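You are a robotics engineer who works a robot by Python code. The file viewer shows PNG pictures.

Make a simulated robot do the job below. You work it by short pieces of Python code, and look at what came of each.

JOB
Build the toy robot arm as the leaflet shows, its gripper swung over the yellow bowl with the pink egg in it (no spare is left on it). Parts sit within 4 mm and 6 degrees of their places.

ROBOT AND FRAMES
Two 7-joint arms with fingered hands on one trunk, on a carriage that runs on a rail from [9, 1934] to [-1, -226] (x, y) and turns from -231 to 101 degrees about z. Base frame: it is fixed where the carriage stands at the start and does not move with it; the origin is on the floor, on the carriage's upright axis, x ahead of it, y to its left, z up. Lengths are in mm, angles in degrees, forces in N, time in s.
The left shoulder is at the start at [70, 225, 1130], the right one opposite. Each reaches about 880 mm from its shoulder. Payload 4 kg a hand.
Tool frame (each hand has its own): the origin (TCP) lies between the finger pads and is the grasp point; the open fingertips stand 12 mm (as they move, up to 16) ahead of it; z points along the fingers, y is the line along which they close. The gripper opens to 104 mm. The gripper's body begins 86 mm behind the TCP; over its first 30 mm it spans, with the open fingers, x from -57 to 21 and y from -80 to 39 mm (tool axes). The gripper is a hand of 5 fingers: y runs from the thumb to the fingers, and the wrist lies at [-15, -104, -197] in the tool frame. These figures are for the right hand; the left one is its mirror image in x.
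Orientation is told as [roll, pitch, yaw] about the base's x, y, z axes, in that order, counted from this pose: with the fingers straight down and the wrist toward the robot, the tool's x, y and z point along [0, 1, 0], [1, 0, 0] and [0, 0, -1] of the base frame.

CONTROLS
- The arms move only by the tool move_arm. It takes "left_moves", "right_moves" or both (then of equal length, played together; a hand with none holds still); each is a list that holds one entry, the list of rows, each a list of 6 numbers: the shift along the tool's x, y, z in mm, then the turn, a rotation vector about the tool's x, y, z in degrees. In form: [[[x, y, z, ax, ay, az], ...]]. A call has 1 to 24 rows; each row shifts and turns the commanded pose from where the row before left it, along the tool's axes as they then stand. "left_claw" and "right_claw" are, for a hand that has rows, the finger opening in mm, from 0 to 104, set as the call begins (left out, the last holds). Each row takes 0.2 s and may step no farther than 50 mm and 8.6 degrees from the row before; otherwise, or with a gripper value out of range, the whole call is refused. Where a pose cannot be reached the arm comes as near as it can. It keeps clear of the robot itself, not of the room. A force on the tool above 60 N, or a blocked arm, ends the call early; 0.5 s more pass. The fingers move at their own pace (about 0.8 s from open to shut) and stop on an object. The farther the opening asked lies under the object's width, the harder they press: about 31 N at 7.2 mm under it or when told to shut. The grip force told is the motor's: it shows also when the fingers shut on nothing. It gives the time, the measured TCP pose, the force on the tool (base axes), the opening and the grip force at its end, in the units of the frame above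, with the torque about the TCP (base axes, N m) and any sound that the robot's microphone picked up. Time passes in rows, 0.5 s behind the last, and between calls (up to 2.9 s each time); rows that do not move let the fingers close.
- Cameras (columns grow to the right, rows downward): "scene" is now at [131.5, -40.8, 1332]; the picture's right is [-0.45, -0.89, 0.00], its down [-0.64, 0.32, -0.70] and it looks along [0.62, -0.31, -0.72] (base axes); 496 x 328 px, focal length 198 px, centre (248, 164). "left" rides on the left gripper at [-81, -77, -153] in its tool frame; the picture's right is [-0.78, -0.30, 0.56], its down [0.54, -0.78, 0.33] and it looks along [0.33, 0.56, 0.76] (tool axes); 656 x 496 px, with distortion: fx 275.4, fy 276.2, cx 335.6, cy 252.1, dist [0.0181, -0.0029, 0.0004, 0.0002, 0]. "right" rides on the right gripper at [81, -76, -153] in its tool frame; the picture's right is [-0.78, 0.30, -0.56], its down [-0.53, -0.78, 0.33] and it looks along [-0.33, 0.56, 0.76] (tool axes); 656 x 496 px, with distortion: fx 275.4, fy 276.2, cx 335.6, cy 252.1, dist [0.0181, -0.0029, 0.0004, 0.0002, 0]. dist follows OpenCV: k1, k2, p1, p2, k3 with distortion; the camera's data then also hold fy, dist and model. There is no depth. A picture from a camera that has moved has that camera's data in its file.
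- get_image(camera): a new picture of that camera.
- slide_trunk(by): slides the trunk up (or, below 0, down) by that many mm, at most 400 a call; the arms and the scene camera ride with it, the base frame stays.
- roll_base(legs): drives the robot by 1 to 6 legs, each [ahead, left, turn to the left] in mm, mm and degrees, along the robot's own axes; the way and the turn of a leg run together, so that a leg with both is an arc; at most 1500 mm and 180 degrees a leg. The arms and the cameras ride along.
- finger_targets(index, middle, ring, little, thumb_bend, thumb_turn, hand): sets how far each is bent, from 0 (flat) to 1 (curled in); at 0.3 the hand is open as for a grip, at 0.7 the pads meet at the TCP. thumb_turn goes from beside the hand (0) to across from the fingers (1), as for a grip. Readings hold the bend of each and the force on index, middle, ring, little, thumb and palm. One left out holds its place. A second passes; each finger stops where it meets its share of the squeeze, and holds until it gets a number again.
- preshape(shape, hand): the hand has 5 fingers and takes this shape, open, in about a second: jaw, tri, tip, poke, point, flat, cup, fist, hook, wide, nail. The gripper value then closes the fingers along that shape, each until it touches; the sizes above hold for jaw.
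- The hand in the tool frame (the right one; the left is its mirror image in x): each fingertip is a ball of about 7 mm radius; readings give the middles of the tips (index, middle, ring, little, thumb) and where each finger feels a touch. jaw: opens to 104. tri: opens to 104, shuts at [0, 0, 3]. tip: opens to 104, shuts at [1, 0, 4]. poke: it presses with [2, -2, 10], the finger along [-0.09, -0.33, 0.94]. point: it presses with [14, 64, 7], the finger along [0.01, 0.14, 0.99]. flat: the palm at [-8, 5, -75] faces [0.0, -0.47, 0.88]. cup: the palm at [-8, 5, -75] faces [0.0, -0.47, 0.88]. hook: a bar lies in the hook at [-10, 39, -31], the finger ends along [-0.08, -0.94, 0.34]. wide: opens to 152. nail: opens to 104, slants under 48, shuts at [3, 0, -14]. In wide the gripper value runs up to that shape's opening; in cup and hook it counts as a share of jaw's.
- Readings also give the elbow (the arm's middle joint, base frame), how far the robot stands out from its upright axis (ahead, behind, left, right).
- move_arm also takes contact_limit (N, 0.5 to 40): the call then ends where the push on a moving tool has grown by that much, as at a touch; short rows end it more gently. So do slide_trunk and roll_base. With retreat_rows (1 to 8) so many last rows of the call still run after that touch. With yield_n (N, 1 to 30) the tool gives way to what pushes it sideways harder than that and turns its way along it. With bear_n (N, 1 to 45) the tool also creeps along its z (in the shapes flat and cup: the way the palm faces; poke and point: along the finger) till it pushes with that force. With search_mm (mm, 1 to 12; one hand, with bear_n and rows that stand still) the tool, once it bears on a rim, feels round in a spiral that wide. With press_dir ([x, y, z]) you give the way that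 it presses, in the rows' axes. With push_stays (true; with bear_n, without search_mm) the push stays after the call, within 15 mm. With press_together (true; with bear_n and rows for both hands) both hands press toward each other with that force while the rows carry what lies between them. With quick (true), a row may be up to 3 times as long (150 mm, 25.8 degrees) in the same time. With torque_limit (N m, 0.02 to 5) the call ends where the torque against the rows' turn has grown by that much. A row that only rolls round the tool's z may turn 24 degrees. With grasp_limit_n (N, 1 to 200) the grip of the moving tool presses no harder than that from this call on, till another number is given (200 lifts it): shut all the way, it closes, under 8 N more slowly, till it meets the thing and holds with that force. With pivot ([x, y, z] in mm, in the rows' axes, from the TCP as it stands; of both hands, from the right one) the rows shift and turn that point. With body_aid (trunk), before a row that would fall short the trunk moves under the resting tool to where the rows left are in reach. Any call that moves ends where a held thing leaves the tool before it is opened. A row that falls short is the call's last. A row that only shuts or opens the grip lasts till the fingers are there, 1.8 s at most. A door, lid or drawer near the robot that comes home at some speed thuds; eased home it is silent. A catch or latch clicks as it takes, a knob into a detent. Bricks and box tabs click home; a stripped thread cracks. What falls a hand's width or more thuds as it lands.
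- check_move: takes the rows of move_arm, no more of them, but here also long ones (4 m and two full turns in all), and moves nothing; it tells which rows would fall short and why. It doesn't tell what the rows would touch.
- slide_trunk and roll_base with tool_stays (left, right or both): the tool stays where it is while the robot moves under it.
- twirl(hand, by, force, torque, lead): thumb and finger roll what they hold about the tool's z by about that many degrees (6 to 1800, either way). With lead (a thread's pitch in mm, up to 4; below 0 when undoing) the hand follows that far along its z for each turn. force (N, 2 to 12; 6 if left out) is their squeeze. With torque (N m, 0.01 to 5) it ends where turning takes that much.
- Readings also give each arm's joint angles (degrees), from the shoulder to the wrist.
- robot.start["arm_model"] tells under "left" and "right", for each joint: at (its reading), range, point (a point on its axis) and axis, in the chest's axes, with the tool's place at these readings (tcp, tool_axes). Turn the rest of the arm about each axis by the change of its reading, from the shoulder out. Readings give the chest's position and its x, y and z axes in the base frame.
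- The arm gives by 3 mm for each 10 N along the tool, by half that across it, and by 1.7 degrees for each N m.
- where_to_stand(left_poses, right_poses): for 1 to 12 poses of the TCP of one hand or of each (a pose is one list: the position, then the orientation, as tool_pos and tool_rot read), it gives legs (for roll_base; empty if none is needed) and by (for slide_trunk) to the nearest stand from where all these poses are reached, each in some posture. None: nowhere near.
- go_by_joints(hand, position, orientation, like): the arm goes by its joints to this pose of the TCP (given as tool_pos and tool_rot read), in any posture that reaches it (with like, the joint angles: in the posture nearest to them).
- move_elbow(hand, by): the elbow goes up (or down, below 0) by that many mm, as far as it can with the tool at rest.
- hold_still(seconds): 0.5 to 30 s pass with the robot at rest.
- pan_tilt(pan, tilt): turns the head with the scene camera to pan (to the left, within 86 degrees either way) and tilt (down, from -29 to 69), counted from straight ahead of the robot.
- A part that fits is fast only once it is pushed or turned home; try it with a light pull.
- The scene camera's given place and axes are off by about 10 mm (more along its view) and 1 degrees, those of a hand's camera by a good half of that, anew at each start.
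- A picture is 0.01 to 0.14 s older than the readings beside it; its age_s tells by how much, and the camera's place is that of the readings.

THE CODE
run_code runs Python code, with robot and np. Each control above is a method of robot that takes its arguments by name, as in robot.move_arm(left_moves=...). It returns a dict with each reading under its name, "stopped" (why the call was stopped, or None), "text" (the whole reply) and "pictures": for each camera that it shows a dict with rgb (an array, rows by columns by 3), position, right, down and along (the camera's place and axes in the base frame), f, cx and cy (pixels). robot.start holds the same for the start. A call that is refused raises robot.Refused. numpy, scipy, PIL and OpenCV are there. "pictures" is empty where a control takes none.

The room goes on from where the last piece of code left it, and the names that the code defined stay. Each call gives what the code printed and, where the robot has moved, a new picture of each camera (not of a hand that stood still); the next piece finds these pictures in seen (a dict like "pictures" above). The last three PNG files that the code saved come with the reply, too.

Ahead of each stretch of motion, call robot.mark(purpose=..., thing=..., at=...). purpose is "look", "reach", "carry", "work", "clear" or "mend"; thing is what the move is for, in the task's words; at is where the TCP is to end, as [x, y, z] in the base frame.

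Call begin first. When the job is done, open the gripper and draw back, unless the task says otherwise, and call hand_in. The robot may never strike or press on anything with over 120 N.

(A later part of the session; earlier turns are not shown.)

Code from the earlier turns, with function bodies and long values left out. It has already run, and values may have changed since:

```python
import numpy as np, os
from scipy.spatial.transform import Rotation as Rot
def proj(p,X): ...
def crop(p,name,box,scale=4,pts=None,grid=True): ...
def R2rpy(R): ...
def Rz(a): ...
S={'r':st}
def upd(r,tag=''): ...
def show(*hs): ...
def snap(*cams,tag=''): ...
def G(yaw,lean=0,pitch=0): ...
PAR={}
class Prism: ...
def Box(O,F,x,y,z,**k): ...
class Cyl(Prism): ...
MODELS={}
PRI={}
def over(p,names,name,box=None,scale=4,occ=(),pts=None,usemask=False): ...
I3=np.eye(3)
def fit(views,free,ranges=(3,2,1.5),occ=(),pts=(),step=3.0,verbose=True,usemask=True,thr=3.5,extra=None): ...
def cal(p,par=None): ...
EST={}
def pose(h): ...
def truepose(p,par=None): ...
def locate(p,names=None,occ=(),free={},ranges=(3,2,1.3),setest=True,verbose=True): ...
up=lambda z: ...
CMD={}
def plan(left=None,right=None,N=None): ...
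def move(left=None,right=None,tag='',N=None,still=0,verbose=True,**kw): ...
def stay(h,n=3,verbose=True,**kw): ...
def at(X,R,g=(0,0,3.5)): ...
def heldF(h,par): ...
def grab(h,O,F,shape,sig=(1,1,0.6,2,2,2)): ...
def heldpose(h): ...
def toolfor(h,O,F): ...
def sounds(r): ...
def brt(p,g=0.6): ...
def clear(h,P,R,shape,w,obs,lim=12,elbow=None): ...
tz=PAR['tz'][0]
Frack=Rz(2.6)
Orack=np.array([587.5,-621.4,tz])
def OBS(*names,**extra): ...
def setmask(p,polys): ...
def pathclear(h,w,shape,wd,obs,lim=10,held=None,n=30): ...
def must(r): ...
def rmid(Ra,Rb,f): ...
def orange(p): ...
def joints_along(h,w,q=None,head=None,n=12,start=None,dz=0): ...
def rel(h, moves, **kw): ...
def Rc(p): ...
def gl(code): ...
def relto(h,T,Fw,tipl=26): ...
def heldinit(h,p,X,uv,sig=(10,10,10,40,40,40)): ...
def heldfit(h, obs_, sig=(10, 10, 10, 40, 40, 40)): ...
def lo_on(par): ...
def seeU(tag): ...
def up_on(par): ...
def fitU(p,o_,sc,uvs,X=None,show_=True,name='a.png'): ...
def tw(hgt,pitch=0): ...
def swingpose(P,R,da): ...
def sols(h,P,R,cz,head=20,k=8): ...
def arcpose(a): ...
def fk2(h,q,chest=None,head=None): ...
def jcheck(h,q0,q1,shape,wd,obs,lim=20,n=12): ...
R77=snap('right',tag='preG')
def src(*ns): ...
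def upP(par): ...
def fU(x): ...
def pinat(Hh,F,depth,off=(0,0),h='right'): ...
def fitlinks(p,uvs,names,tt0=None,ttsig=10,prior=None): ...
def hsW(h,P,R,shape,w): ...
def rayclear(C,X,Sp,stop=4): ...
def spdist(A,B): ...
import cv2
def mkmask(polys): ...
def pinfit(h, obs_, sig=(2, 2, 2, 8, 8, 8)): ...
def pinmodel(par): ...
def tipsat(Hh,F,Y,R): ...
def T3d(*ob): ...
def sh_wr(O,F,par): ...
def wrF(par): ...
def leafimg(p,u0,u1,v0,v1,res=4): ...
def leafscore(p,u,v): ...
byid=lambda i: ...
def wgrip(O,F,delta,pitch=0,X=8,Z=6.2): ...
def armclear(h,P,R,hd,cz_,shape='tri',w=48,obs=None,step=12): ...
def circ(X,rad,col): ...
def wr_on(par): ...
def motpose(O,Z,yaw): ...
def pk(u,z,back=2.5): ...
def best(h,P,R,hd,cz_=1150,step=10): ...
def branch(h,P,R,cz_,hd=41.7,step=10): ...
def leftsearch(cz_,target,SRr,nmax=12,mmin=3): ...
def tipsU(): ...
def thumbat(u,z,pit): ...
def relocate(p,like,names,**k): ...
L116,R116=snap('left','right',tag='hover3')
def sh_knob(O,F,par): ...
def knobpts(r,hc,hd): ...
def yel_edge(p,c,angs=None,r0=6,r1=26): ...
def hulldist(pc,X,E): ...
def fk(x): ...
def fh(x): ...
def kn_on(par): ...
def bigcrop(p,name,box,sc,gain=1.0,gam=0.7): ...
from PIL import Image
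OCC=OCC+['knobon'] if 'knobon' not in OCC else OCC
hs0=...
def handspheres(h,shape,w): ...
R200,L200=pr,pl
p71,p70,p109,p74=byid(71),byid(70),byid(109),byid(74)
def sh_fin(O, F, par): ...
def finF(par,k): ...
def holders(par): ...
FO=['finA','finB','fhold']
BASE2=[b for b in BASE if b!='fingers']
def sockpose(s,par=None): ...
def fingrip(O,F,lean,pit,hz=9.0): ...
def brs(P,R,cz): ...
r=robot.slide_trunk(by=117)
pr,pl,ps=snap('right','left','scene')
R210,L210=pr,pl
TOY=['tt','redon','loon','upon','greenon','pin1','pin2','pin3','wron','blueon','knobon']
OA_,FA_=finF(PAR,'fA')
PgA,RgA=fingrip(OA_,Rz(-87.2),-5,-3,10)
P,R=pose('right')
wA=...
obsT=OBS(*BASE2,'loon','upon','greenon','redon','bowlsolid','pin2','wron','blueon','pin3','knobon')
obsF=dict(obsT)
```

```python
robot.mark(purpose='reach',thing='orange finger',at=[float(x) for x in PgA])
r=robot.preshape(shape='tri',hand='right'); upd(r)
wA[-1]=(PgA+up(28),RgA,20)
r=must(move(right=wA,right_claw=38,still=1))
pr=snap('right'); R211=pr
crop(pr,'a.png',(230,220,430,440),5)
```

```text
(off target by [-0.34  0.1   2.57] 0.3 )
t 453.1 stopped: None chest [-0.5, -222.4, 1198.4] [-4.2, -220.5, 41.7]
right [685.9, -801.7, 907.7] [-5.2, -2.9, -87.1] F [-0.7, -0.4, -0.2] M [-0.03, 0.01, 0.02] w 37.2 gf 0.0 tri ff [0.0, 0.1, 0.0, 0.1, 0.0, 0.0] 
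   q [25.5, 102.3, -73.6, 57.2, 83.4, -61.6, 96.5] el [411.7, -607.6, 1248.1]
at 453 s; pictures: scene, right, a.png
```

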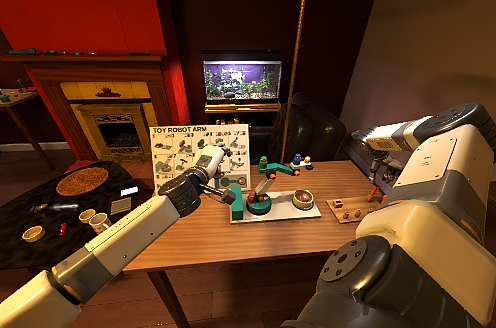

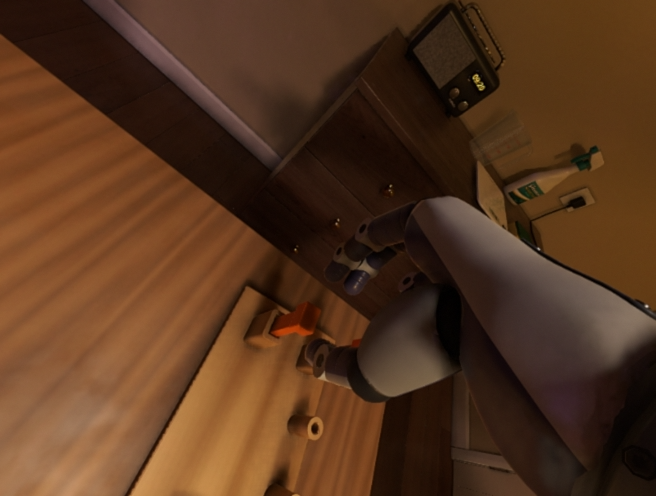

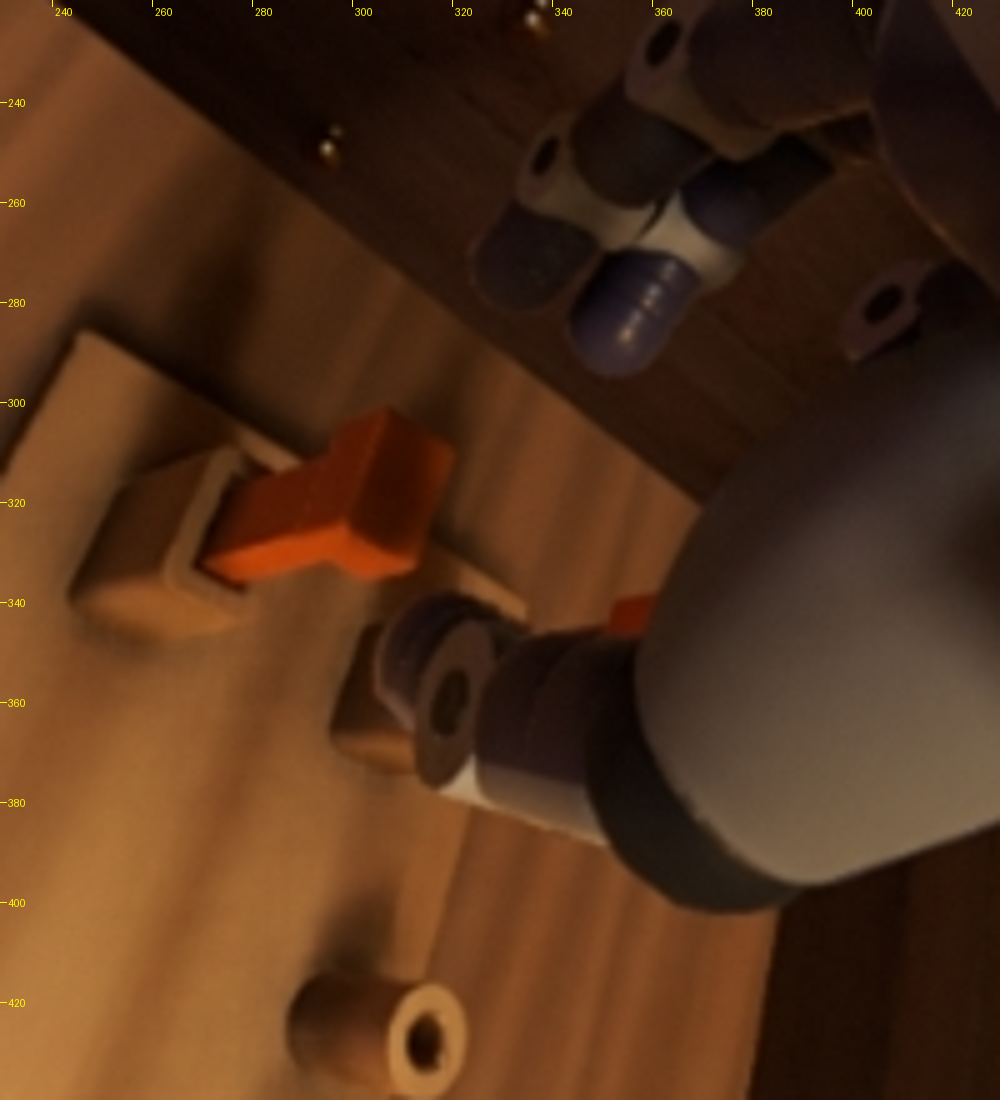

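```python
setmask(R211,[[(321,275),(330,255),(340,240),(365,218),(410,198),(440,192),(656,192),(656,496),(520,496),(470,400),(450,378),(385,404),(360,400),(345,392),(312,380),(303,352),(312,337),(335,338),(358,340),(366,320),(345,298)]])
MODELS['rack2']=lambda par:[Box(Orack,Frack,(0,118),(-220,0),(0,10.5))]+[Cyl([607.9+2.35*i,-649.8-49.95*i,tz],I3,7.5,10,43.2) for i in range(3)]
over(brt(R211,0.6),['rack2','finA','fhold','tabletop'],'a.png',box=(200,240,400,460),scale=5,occ=FO,usemask=True)
print(cal(R211)['position'],pose('right')[0],R211['P'])
```

```text
(p, polys)
[ 774.37 -717.48 1041.45] [ 685.9 -801.7  907.7] [ 685.9 -801.7  907.7]
at 453 s; pictures: a.png
```

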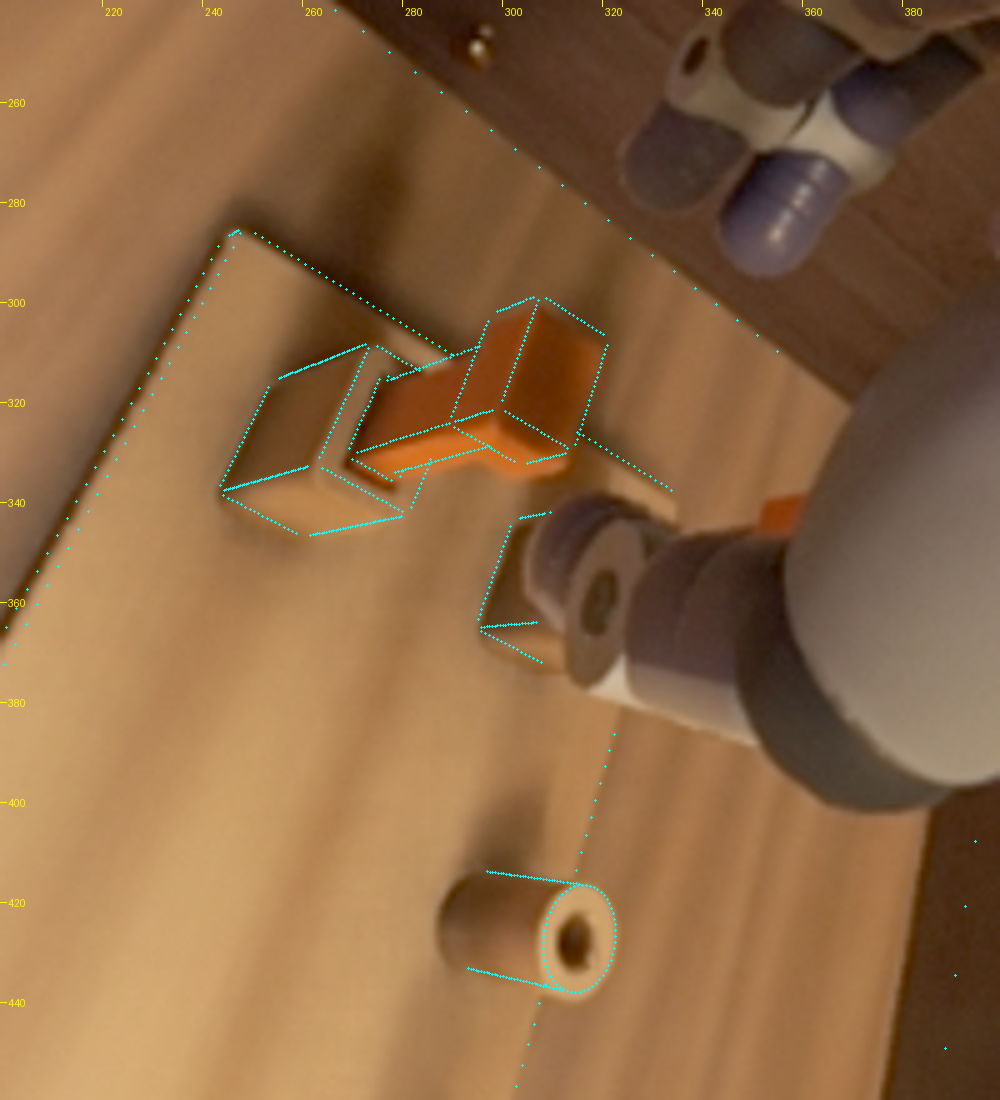

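```python
p109['mask']=None if False else p109['mask']
q109=dict(p109); setmask(q109,[[(0,0),(300,0),(460,195),(520,236),(590,273),(656,312),(656,496),(0,496)]])
locate(R211,['rack2','fhold','tabletop'],occ=FO+['rack2'],ranges=(3,2,1.3))
fit([(byid(i),FO) for i in (70,71,72)]+[(q109,['finA']),(R211,FO+['rack2'])],{'fA':None,'fB':None,'fs':[0,1,2,3,4],'fh':None,'i_%d'%R211['id']:None,'i_109':None},ranges=(2.5,2,1.3),occ=FO,step=1.5)
locate(R211,['rack2','fhold','finA'],occ=FO+['rack2'],ranges=(2,1.3))
over(brt(R211,0.6),['rack2','finA','fhold','tabletop'],'a.png',box=(230,275,350,365),scale=8,occ=FO,usemask=True)
over(q109,['finA'],'b.png',box=(520,200,640,280),scale=8,occ=FO,usemask=True)
print(S['r']['right_fingertips'])
OA_,FA_=finF(PAR,'fA'); P,R=truepose(R211); print(R.T@(OA_+up(10)-P))
```

```text
rms [(211, 221, 0.5)]
  i_211 [-0.89 -0.6   0.45  0.01 -0.13 -0.32] +- [0.29 0.29 0.25 0.06 0.06 0.03]
  tool [ 687.16 -800.64  905.94] [ -5.29  -2.86 -86.74] | minus est [ 1.26  1.06 -1.76] | minus reading [ 1.26  1.06 -1.76]
rms [(70, 451, 0.41), (71, 549, 0.41), (72, 616, 0.35), (109, 130, 0.3), (211, 486, 0.35)]
  fA [ 685.73 -802.61  863.93  -87.05   -0.07    0.27] +- [0.07 0.09 0.14 0.26 0.17 0.13]
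  fB [ 625.92 -805.25  864.5   -87.76   -1.15    0.19] +- [0.08 0.22 0.24 0.28 0.59 0.19]
  fs [ 9.25  6.7  13.1   6.64  3.84 88.  ] +- [0.06 0.03 0.11 0.06 0.03]
  fh [ 685.89 -802.83  625.8  -804.98   11.22    9.38  827.99    7.01    5.09] +- [0.06 0.09 0.05 0.11 0.07 0.04 0.13 0.15 0.09]
  i_211 [ 0.49 -1.24 -0.63  0.06 -0.03  0.01] +- [0.27 0.26 0.24 0.06 0.06 0.05]
  i_109 [ 0.59  0.25 -0.28 -0.03  0.1   0.03] +- [0.4  0.33 0.41 0.07 0.06 0.07]
rms [(211, 280, 0.36)]
  i_211 [ 0.42 -1.18 -0.79  0.08 -0.03 -0.01] +- [0.27 0.23 0.26 0.05 0.06 0.05]
  tool [ 687.07 -800.9   907.95] [ -5.17  -3.1  -86.96] | minus est [-0.09 -0.26  2.01] | minus reading [1.17 0.8  0.25]
[[8.0, 25.9, 3.3], [-8.5, 25.7, 3.8], [-24.8, -7.1, -55.3], [-36.4, -8.6, -60.8], [-0.2, -27.1, 2.5]]
[ 1.64 -0.2  34.05]
at 453 s; pictures: a.png, b.png
```

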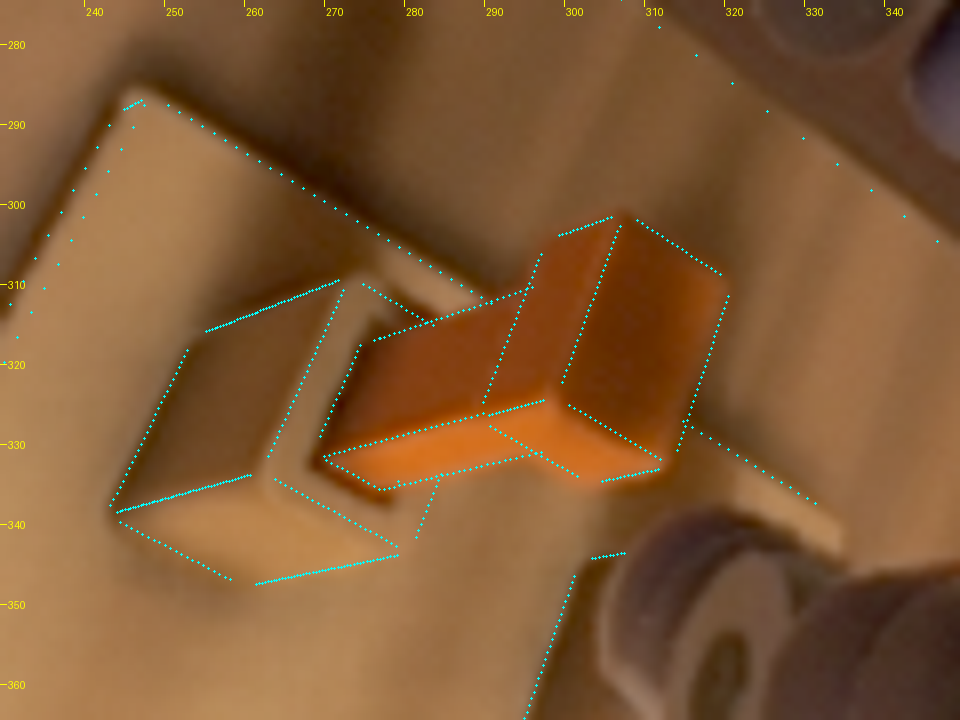

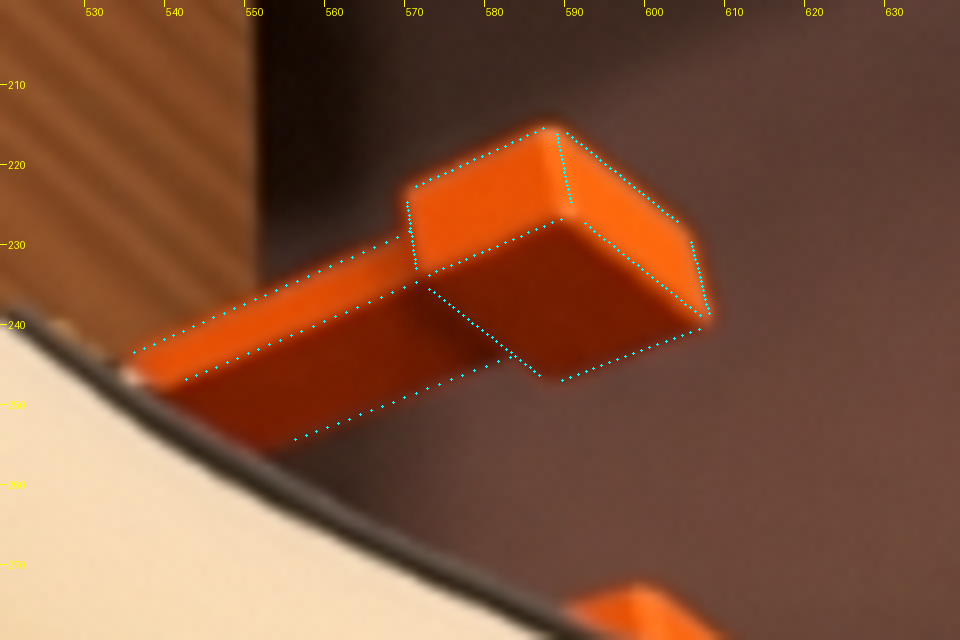

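```python
RgA=Rz(-87.1)@G(0,-5,-3); PgA=at(OA_+up(9.3),RgA,(-0.2,0,3.3))
r=must(move(right=[(PgA+up(6),RgA,9,0),(PgA,RgA,3)],right_claw=32,contact_limit=3))
R212=snap('right'); R212['mask']=R211['mask']
relocate(R212,R211,['rack2','fhold','finA'],occ=FO+['rack2'],ranges=(3,2,1.3))
P,R=truepose(R212); print(R.T@(OA_+up(9.3)-P), r['right_fingertips'])
over(brt(R212,0.6),['rack2','finA','fhold'],'a.png',box=(240,240,380,380),scale=7,occ=FO)
```

```text
(off target by [-1.61 -1.29 -1.6 ] 0.2 )
t 455.1 stopped: None chest [-0.5, -222.3, 1198.4] [-4.2, -220.5, 41.7]
right [684.6, -803.7, 874.9] [-5.1, -3.0, -87.0] F [-0.1, -0.6, -0.7] M [0.01, 0.02, 0.03] w 32.2 gf 0.0 tri ff [0.0, 0.0, 0.0, 0.0, 0.1, 0.0] 
   q [24.7, 98.6, -75.8, 54.1, 83.9, -58.7, 97.4] el [420.2, -602.7, 1230.8]
rms [(212, 274, 0.46)]
  i_212 [ 0.47 -0.08 -1.04 -0.03  0.    0.06] +- [0.24 0.21 0.27 0.06 0.06 0.05]
  tool [ 686.84 -803.76  876.16] [ -5.08  -3.03 -87.05] | minus est [ 2.24 -0.06  1.26] | minus reading [ 2.24 -0.06  1.26]
[-0.8  -1.36  2.94] [[8.9, 22.1, 3.8], [-9.2, 22.9, 4.2], [-24.5, -6.8, -55.0], [-36.6, -7.9, -61.6], [0.2, -24.1, 2.6]]
at 455 s; pictures: scene, right, a.png
```

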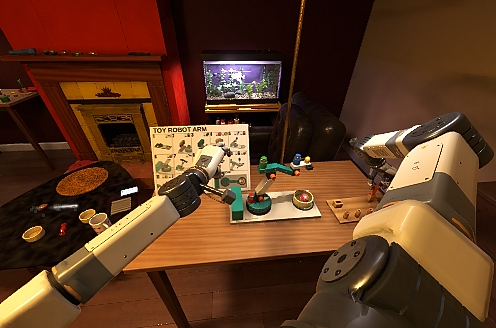

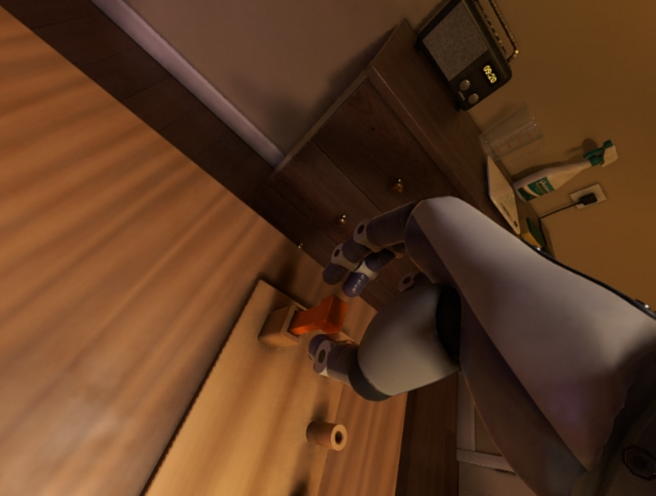

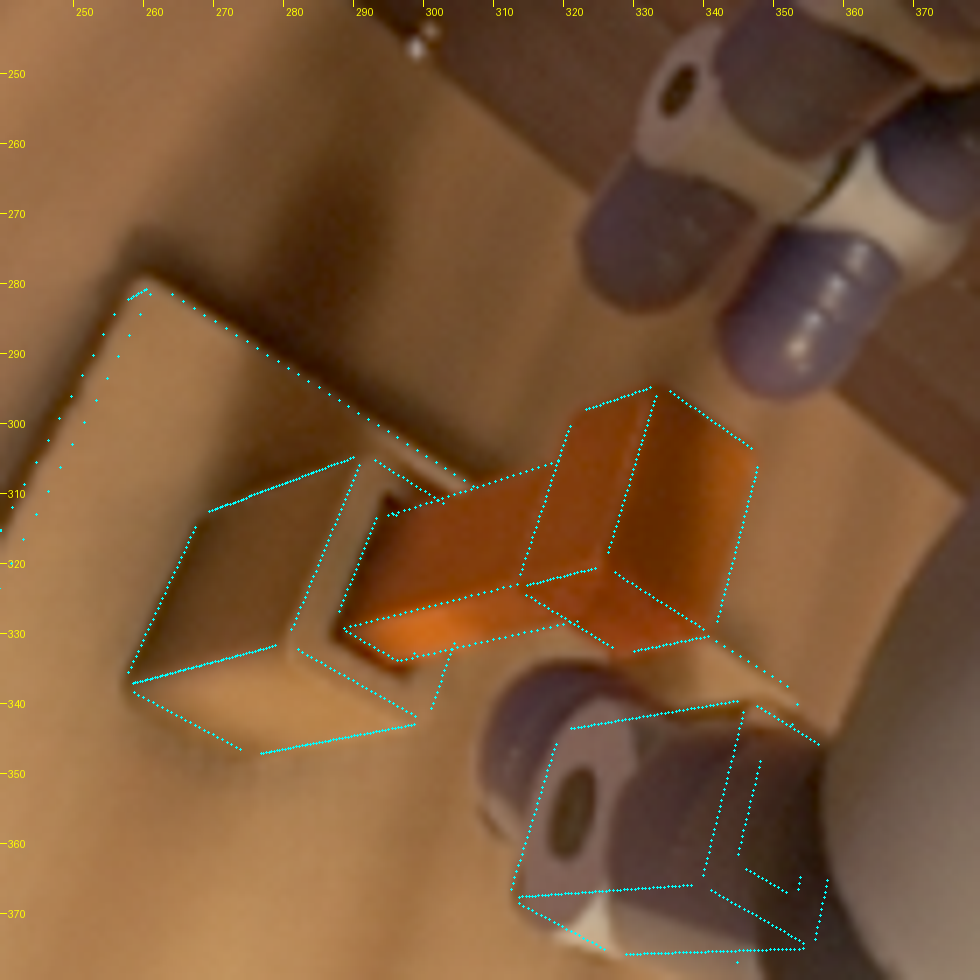

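```python
P,R=pose('right')
r=rel('right',[(R@np.array([-0.6,-0.8,-0.3]),1),((0,0,0),4)],right_claw=0,grasp_limit_n=13)
print(r['right_fingertips'],r.get('right_touch'))
R213=snap('right')
setmask(R213,[[(314,290),(322,268),(340,240),(365,218),(410,198),(440,192),(656,192),(656,496),(520,496),(470,400),(450,372),(385,386),(360,382),(348,364),(318,356),(309,335),(318,318),(335,319),(358,326),(366,312),(345,306),(335,300),(320,300)]])
over(brt(R213,0.6),['rack2','finA','fhold'],'a.png',box=(240,240,380,380),scale=7,occ=FO,usemask=True)
```

```text
>> []
t 456.6 stopped: None chest [-0.6, -222.3, 1198.4] [-4.2, -220.5, 41.7]
right [684.5, -803.1, 875.0] [-5.1, -3.0, -87.0] F [-0.2, 1.2, -0.8] M [0.01, 0.01, -0.02] w 16.0 gf 11.3 tri ff [6.0, 3.1, 0.0, 0.0, 8.1, 0.0] 
   q [24.6, 98.8, -75.8, 54.7, 83.8, -58.6, 97.8] el [417.9, -603.0, 1227.6]
   tips [8.8, 15.2, 3.8] [0.4, -14.0, 2.3]
[[8.8, 15.2, 3.8], [-9.5, 10.3, 2.3], [-24.4, -7.4, -59.3], [-36.6, -7.9, -66.0], [0.4, -14.0, 2.3]] [[8.1, 9.8, 3.1], [-4.6, 10.5, 1.3], None, None, [0.4, -9.4, 2.7]]
at 457 s; pictures: scene, right, a.png
```

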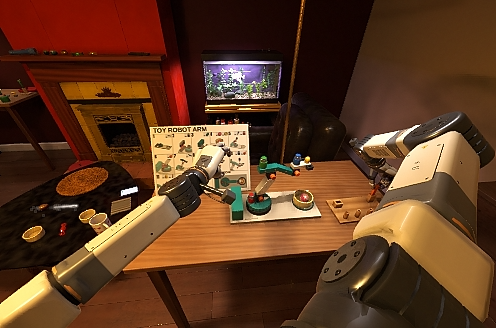

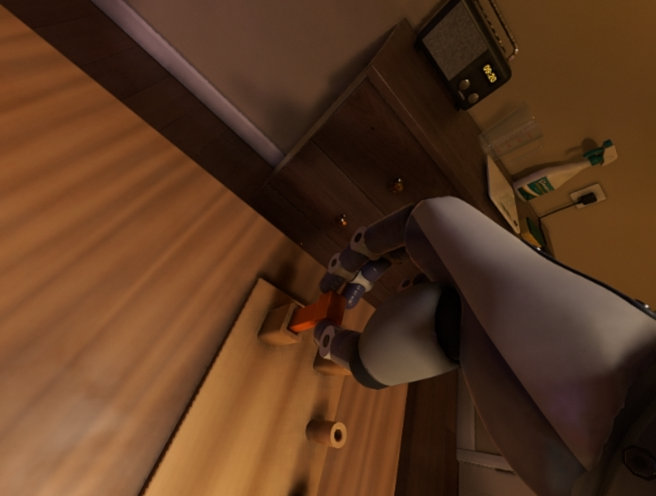

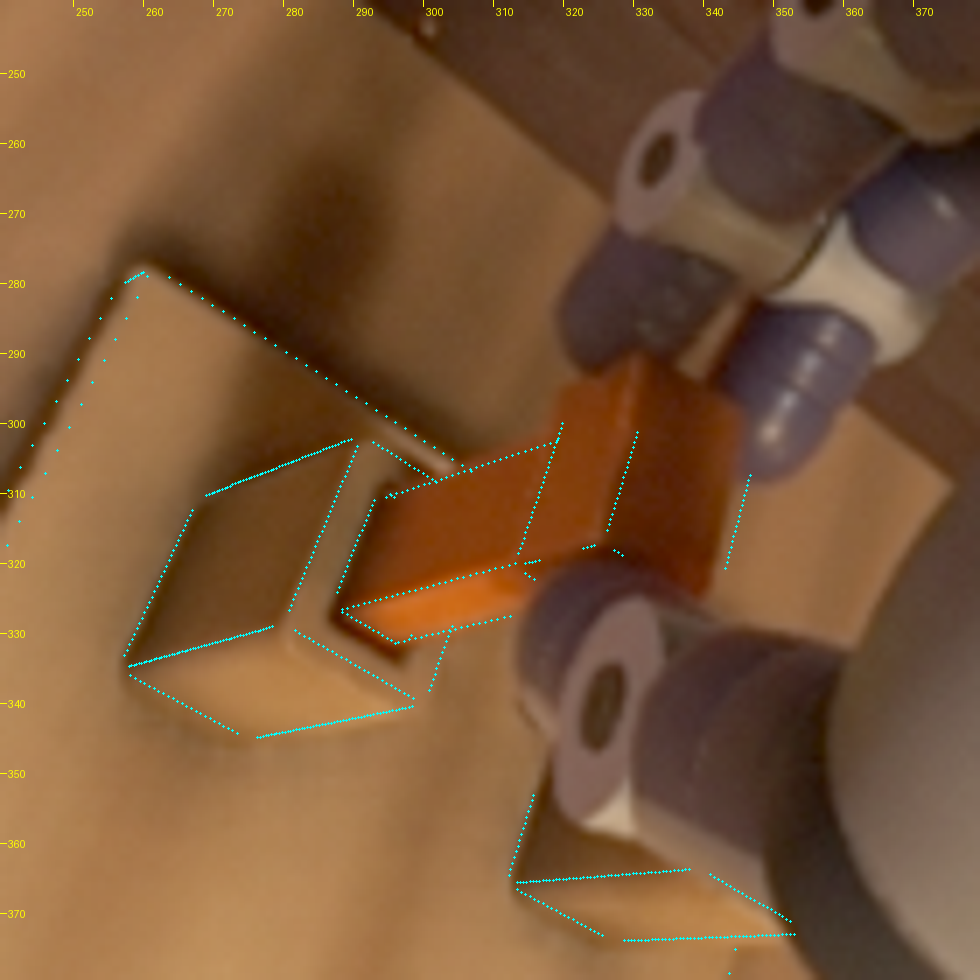

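```python
O,F=sockpose(1)
robot.mark(purpose='carry',thing='orange finger',at=[float(x) for x in O+up(13)])
P,R=pose('right')
r=must(move(right=[(P+up(12)+np.array([0.5,0.3,0]),R,4,0),(P+up(52)+np.array([1.0,0.5,0]),R,5)],contact_limit=4))
print(r['right_fingertips'],r.get('right_touch'))
R214=snap('right'); R214['mask']=R213['mask']
crop(brt(R214,0.6),'a.png',(220,250,380,380),6.5)
```

```text
(off target by [1.1 1.  2.1] 0.2 )
t 459.4 stopped: None chest [-0.5, -222.3, 1198.4] [-4.2, -220.5, 41.7]
right [686.6, -801.6, 929.1] [-5.3, -3.0, -87.0] F [0.0, -0.1, -0.1] M [0.03, -0.01, 0.01] w 13.9 gf 9.1 tri ff [6.2, 3.0, 0.1, 0.0, 6.9, 0.0] 
   q [25.8, 104.3, -72.0, 58.1, 83.5, -63.3, 95.0] el [404.3, -610.8, 1261.4]
[[7.9, 14.9, 4.1], [-8.5, 10.5, 2.5], [-25.5, -5.3, -65.3], [-37.1, -6.9, -71.0], [0.4, -14.0, 2.3]] [[8.0, 11.3, 3.2], [-4.6, 10.1, 2.3], None, None, [0.6, -8.2, 3.3]]
at 459 s; pictures: scene, right, a.png
```

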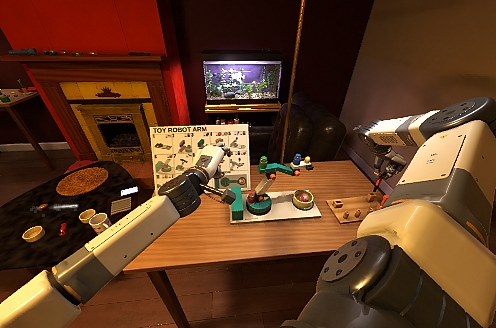

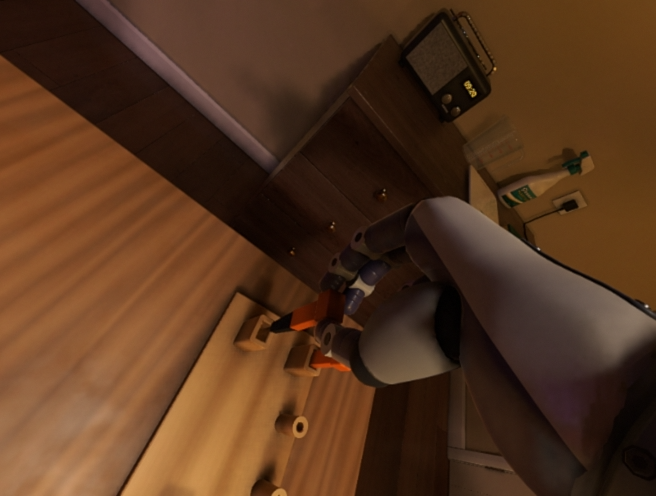

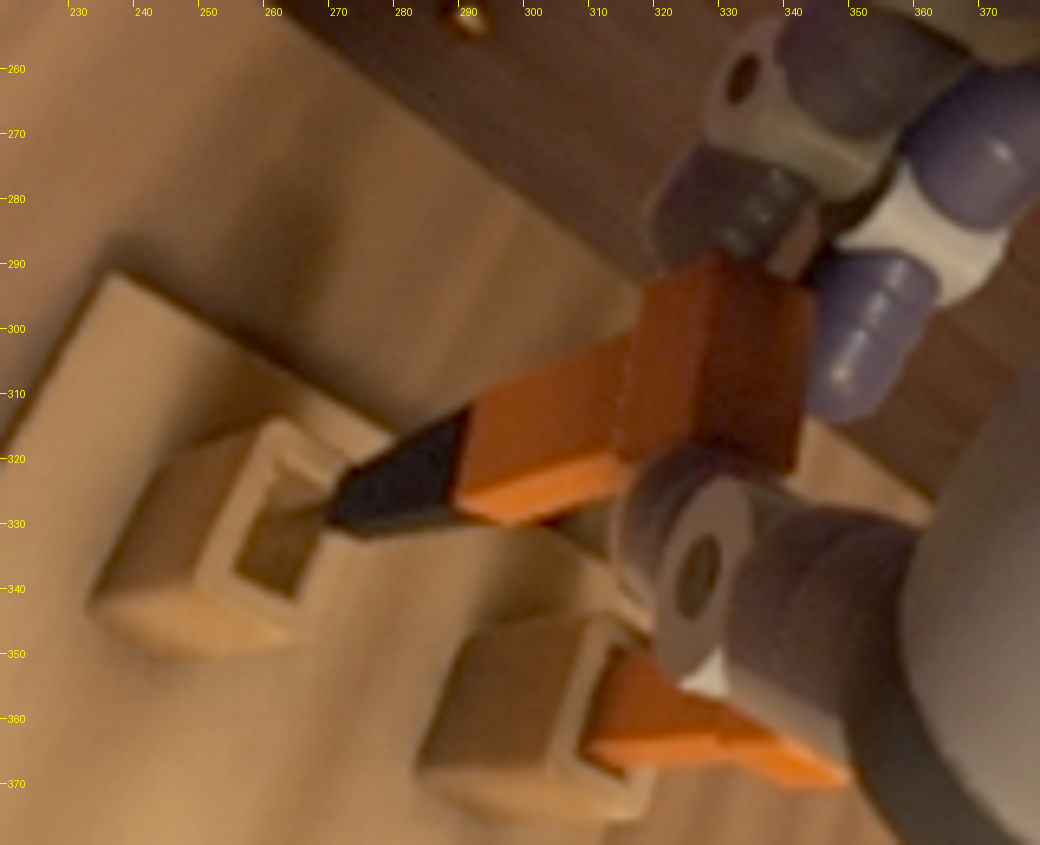

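```python
PAR['ft']=np.array([44.0,74.1,4.0,3.4]); PRI['ft']=(PAR['ft'].copy(),np.array([5,1.0,1.5,0.7]))
def sh_fin(O,F,par):
    a=par['fs']; t=par['ft']; F2=np.stack([F[:,0],F[:,2],-F[:,1]],1)
    return [Box(O,F,(-a[0],a[0]),(-a[1],a[1]),(0,a[2])),Box(O,F,(-a[3],a[3]),(-a[4],a[4]),(-t[0],0)),
            Prism(O,F2,[(-t[2],-t[1]),(t[2],-t[1]),(a[3]-0.2,-t[0]),(-a[3]+0.2,-t[0])],-t[3],t[3])]
relocate(R214,R211,['rack2','fhold'],occ=['fhold','rack2'],ranges=(3,2,1.3))
P,R=truepose(R214); P2_,R2_=truepose(R212)
t_=R2_.T@(OA_-P2_)+np.array([2.3,2.3,0]); Rr_=R2_.T@FA_
grab('right',pose('right')[0]+pose('right')[1]@t_,pose('right')[1]@Rr_,sh_fin,sig=(1.5,1.5,0.7,3,3,3))
print(heldF('right',PAR))
over(brt(R214,0.6),['held_right'],'a.png',box=(250,275,360,345),scale=9,occ=['held_right'],usemask=True)
```

```text
rms [(214, 248, 0.34)]
  i_214 [ 0.18 -0.36 -0.97 -0.06  0.    0.  ] +- [0.31 0.3  0.27 0.06 0.06 0.05]
  tool [ 686.79 -802.08  930.01] [ -5.11  -3.07 -87.01] | minus est [ 0.19 -0.48  0.91] | minus reading [ 0.19 -0.48  0.91]
(array([ 2.32,  0.45, 12.19]), array([[ 0.  ,  1.  , -0.09],
       [ 1.  ,  0.  ,  0.05],
       [ 0.05, -0.09, -0.99]]))
at 459 s; pictures: a.png
```

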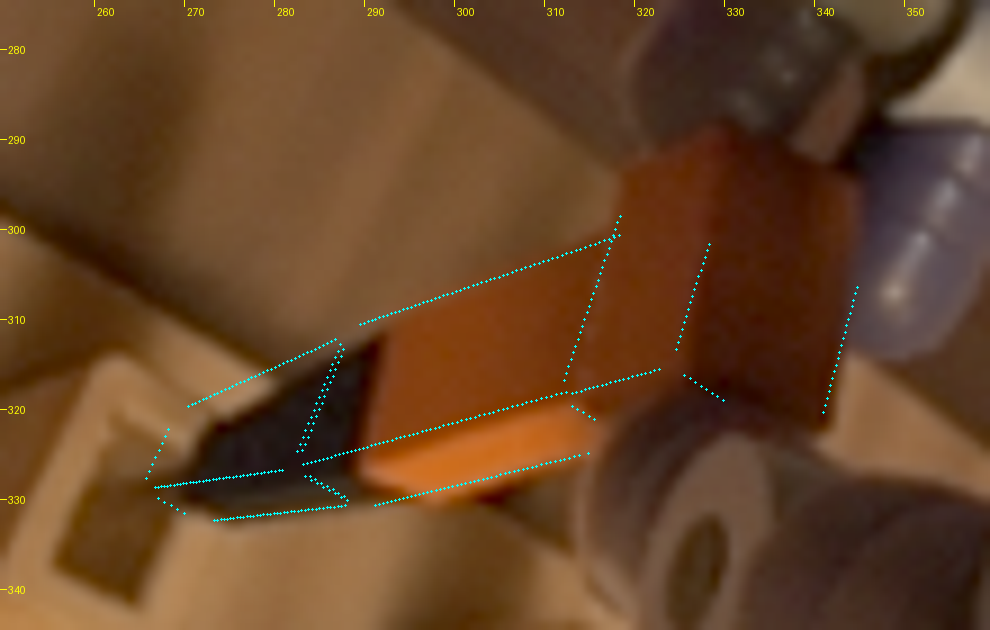

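```python
PAR['ft'][:]=[35,70,3.8,3.3]; PRI['ft']=(PAR['ft'].copy(),np.array([5,4.0,1.5,0.7]))
fit([(R214,['held_right'])],{'held_right':None,'ft':None},ranges=(3,2,1.3),occ=['held_right'],step=1.2)
over(brt(R214,0.6),['held_right'],'a.png',box=(250,275,360,345),scale=9,occ=['held_right'],usemask=True)
t,Rr=heldF('right',PAR); print(t,Rr)
def handspheres(h,shape,w):
    if shape=='mix':
        a=dict(hs0(h,'tri',w)); b=hs0(h,'jaw',104); a['ring']=b['ring']; a['little']=b['little']; return a
    if shape=='triA':
        a=dict(hs0(h,'tri',w)); a['middle']=hs0(h,'tri',max(w-9,0))['middle']; return a
    return hs0(h,shape,w)
print({k:np.round(v[0],1).tolist() for k,v in handspheres('right','triA',15).items()})
for s in (1,-1):
    O,F=sockpose(s); P,R=toolfor('right',O,F); print(s,P,R2rpy(R)); print(clear('right',P,R,'triA',15,obsT,12)); print(clear('right',P,R,'tri',26,obsT,8))
    for dz in (0,15,30,40): print(dz,np.round(np.array(proj(cal(L210),O+up(dz))).ravel()[:2]),end=' ')
    print()
```

```text
rms [(214, 247, 0.2)]
  held_right [ 0.51  0.63 -0.88  0.98 -0.41 -7.88] +- [0.36 0.34 0.67 0.61 0.72 0.67]
  ft [35.   69.17  3.53  3.2 ] +- [1.14 2.24 0.19 0.17]
[ 2.8   0.62 11.33] [[ 0.14  0.99 -0.08]
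 [ 0.99 -0.13  0.08]
 [ 0.07 -0.09 -0.99]]
{'index': [9.0, 14.8, 4.0, 7.0], 'middle': [-9.0, 10.7, 4.0, 7.0], 'ring': [-25.0, -7.0, -54.0, 7.0], 'little': [-36.0, -7.0, -61.0, 7.0], 'thumb': [0.0, -15.8, 2.5, 8.3], 'palm': [9.0, 20.0, -88.0, 15.0], 'wrist': [-15.0, -66.0, -146.0, 36.0], 'cam': [85.0, -84.0, -164.0, 22.0]}
1 [ 759.83 -500.63  984.73] [ -6.02  -2.84 -86.46]
[(-2.6, 'middle', 'knobon'), (1.2, 'thumb', 'wron'), (1.3, 'index', 'wron'), (1.9, 'middle', 'wron'), (7.9, 'thumb', 'blueon'), (11.4, 'thumb', 'knobon')]
[(4.0, 'thumb', 'wron'), (4.4, 'index', 'wron'), (4.4, 'middle', 'knobon'), (4.6, 'middle', 'wron'), (6.7, 'thumb', 'blueon')]
0 [600. 149.] 15 [593. 138.] 30 [585. 126.] 40 [581. 118.] 
-1 [ 714.92 -509.54  985.8 ] [ -6.02  -2.84 -86.46]
[(0.2, 'thumb', 'blueon'), (1.2, 'thumb', 'wron'), (1.3, 'index', 'wron'), (2.5, 'middle', 'wron'), (7.4, 'index', 'knobon'), (11.0, 'thumb', 'knobon')]
[(-1.3, 'thumb', 'blueon'), (2.5, 'thumb', 'wron'), (4.4, 'index', 'wron'), (5.1, 'middle', 'wron')]
0 [659. 127.] 15 [651. 113.] 30 [643.  99.] 40 [637.  90.]
at 459 s; pictures: a.png
```

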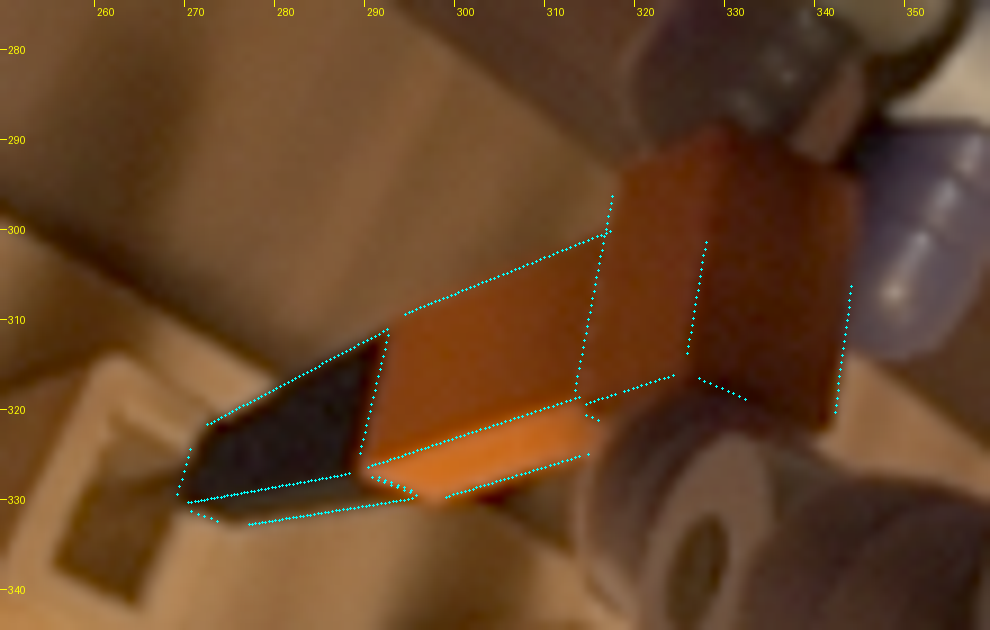

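```python
OS,FS=sockpose(1); Lf=PAR['ft'][1]
Ph,Rh=toolfor('right',OS+FS[:,2]*(Lf+45),FS)
P,R=pose('right')
wC=[(P+np.array([8,10,50.]),rmid(R,Rh,0.1),22,30),(np.array([735,-650,1085.]),rmid(R,Rh,0.7),36,60),(Ph,Rh,26)]
obsF=dict(obsT); obsF.update(OBS('finB','fhold'))
pathclear('right',wC,'triA',15,obsF,45,held=True,n=40)
joints_along('right',wC+[(*toolfor('right',OS,FS),10)],n=8); print(len(plan(None,wC)['right']),Ph)
```

```text
path: [(24.9, ('held', 'knobon'), 37), (25.5, ('held', 'fhold'), 0), (36.5, ('held', 'blueon'), 39), (38.0, ('held', 'wron'), 37)]
[ 694. -792.  971.] [ 26. 107. -67.  60.  82. -69.  93.] [ 399. -610. 1278.] 593
[ 718. -708. 1042.] [ 19. 110. -45.  67.  77. -85.  96.] [ 402. -600. 1299.] 573
[ 741. -617. 1087.] [ -2. 113. -20.  69.  82. -94. 101.] [ 428. -564. 1325.] 567
[ 757. -534. 1095.] [-20. 119.  -5.  69.  90. -95. 108.] [ 456. -516. 1346.] 567
[ 762. -503. 1067.] [-28. 120.   1.  70.  91. -94. 112.] [ 470. -500. 1337.] 565
[ 761. -502. 1034.] [-32. 118.   2.  71.  91. -92. 115.] [ 476. -501. 1324.] 561
[ 760. -501. 1001.] [-36. 116.   4.  71.  90. -89. 118.] [ 483. -500. 1310.] 559
[ 760. -501.  985.] [-39. 116.   5.  71.  89. -88. 119.] [ 486. -499. 1302.] 559
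15 [ 763.21 -503.94 1098.8 ]
at 459 s; pictures: none, as the robot has not moved
```

```python
r=must(move(right=wC,still=1))
print(r['right_fingertips'],r.get('right_touch'))
R215,L215=snap('right','left'); R215['mask']=R213['mask']; L215['mask']=L116['mask']
crop(brt(R215,0.7),'a.png',(190,250,380,400),5.5)
crop(brt(L215,0.7),'b.png',(500,0,656,180),6)
```

```text
(off target by [-3.51  0.24  2.6 ] 0.1 )
t 462.9 stopped: None chest [-1.0, -221.8, 1197.8] [-4.2, -220.6, 41.6]
right [759.7, -503.7, 1101.4] [-6.0, -2.9, -86.5] F [0.0, 0.2, 0.1] M [0.01, 0.01, 0.02] w 11.8 gf 12.6 tri ff [10.1, 0.9, 0.1, 0.0, 10.5, 0.1] 
   q [-26.2, 116.4, 9.3, 68.7, 84.3, -102.4, 109.6] el [465.6, -513.8, 1327.6]
[[9.7, 14.8, 3.9], [-8.2, 7.6, 3.1], [-25.9, -5.3, -65.2], [-36.8, -5.1, -71.1], [-0.1, -13.5, 2.7]] [[8.9, 11.6, 3.6], [-2.9, 7.1, 2.6], None, None, [0.9, -8.9, 3.3]]
at 463 s; pictures: scene, right, a.png, b.png
```

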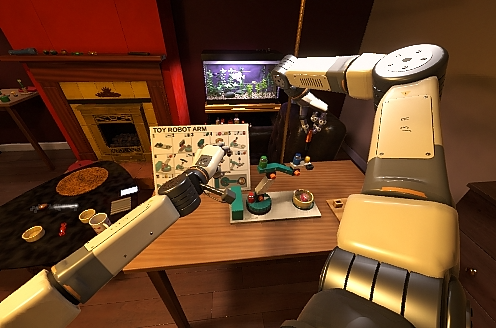

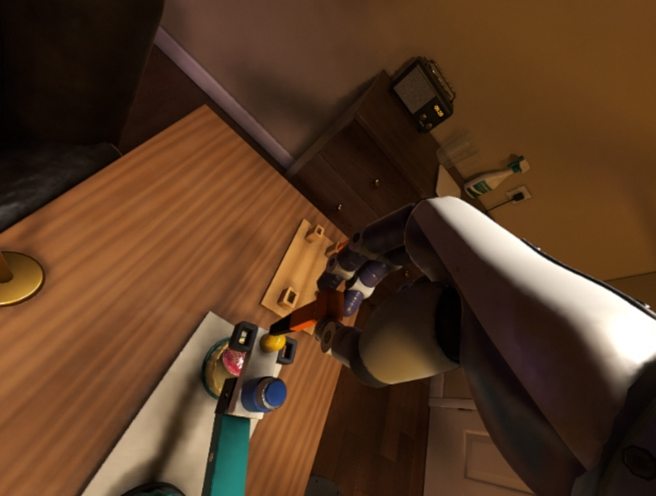

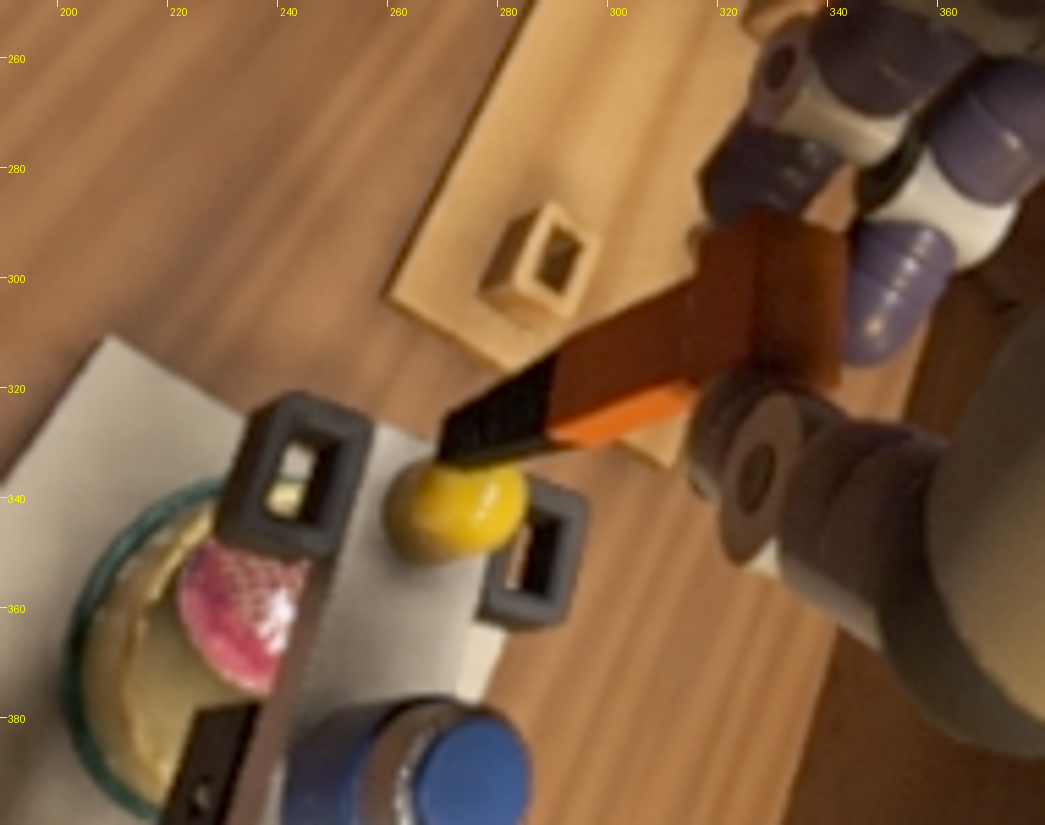

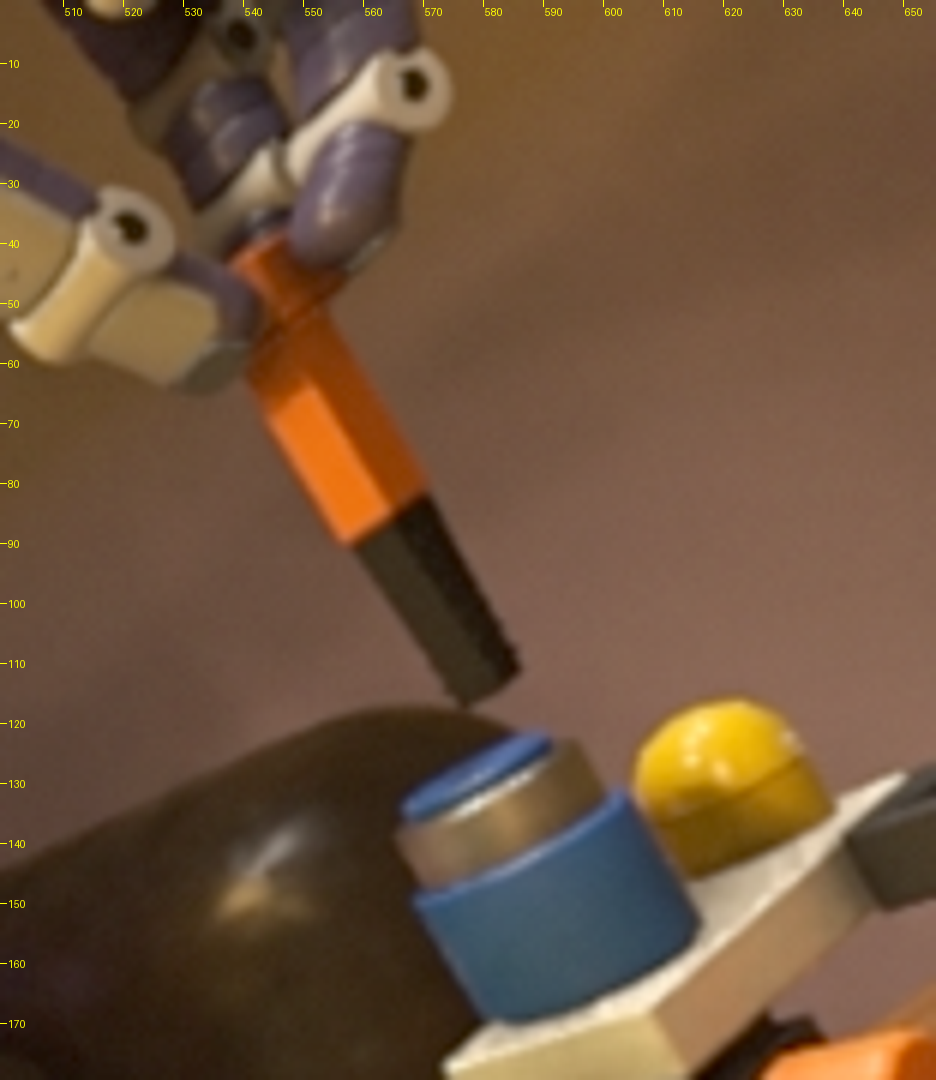

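```python
relocate(L215,L210,['plate','leaf','drum','cover2','pole'],occ=OCC,ranges=(3,2,1.3))
locate(R215,['plate','bowlon','pole','rack2','upon','wron','blueon','knobon'],occ=OCC+['held_right','rack2'],ranges=(5,3,2,1.3))
def setW():
    O,F=heldpose('right'); PAR['fW']=np.r_[O,Rot.from_matrix(F).as_euler('ZYX',degrees=True)]; PRI['fW']=(PAR['fW'].copy(),np.array([3,3,2,8,5,5.]))
setW(); MODELS['finW']=lambda par: sh_fin(*finF(par,'fW'),par)
over(brt(R215,0.6),['finW','wron','knobon'],'a.png',box=(220,275,360,375),scale=7,occ=['finW','knobon','wron'],usemask=True)
over(brt(L215,0.6),['finW','blueon'],'b.png',box=(520,30,620,140),scale=9,occ=['finW'])
def gamcrop(p,box,sc,g):
    im=p['rgb'][box[1]:box[3],box[0]:box[2]].astype(float)/255; im=np.clip(im*g,0,1)**0.8
    return cv2.resize((im*255).astype(np.uint8),None,fx=sc,fy=sc,interpolation=cv2.INTER_CUBIC)
Image.fromarray(np.hstack([gamcrop(R215,(262,305,302,345),12,4),gamcrop(R214,(262,305,302,345),12,6),gamcrop(L215,(552,80,592,120),12,4)])).save('c.png')
```

```text
rms [(216, 364, 0.29)]
  i_216 [ 0.03  0.17 -0.18  0.   -0.06 -0.06] +- [0.29 0.27 0.2  0.03 0.03 0.03]
  tool [ 660.26 -190.66 1043.95] [  0.02 -47.01 -21.97] | minus est [-0.16  0.1   1.02] | minus reading [-0.74  0.64  0.45]
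rms [(215, 582, 0.38)]
  i_215 [-0.25  0.25  0.14 -0.07  0.1  -0.  ] +- [0.16 0.25 0.24 0.04 0.03 0.03]
  tool [ 759.67 -504.65 1100.26] [ -5.95  -3.   -86.57] | minus est [-0.03 -0.95 -1.14] | minus reading [-0.03 -0.95 -1.14]
at 463 s; pictures: a.png, b.png, c.png
```

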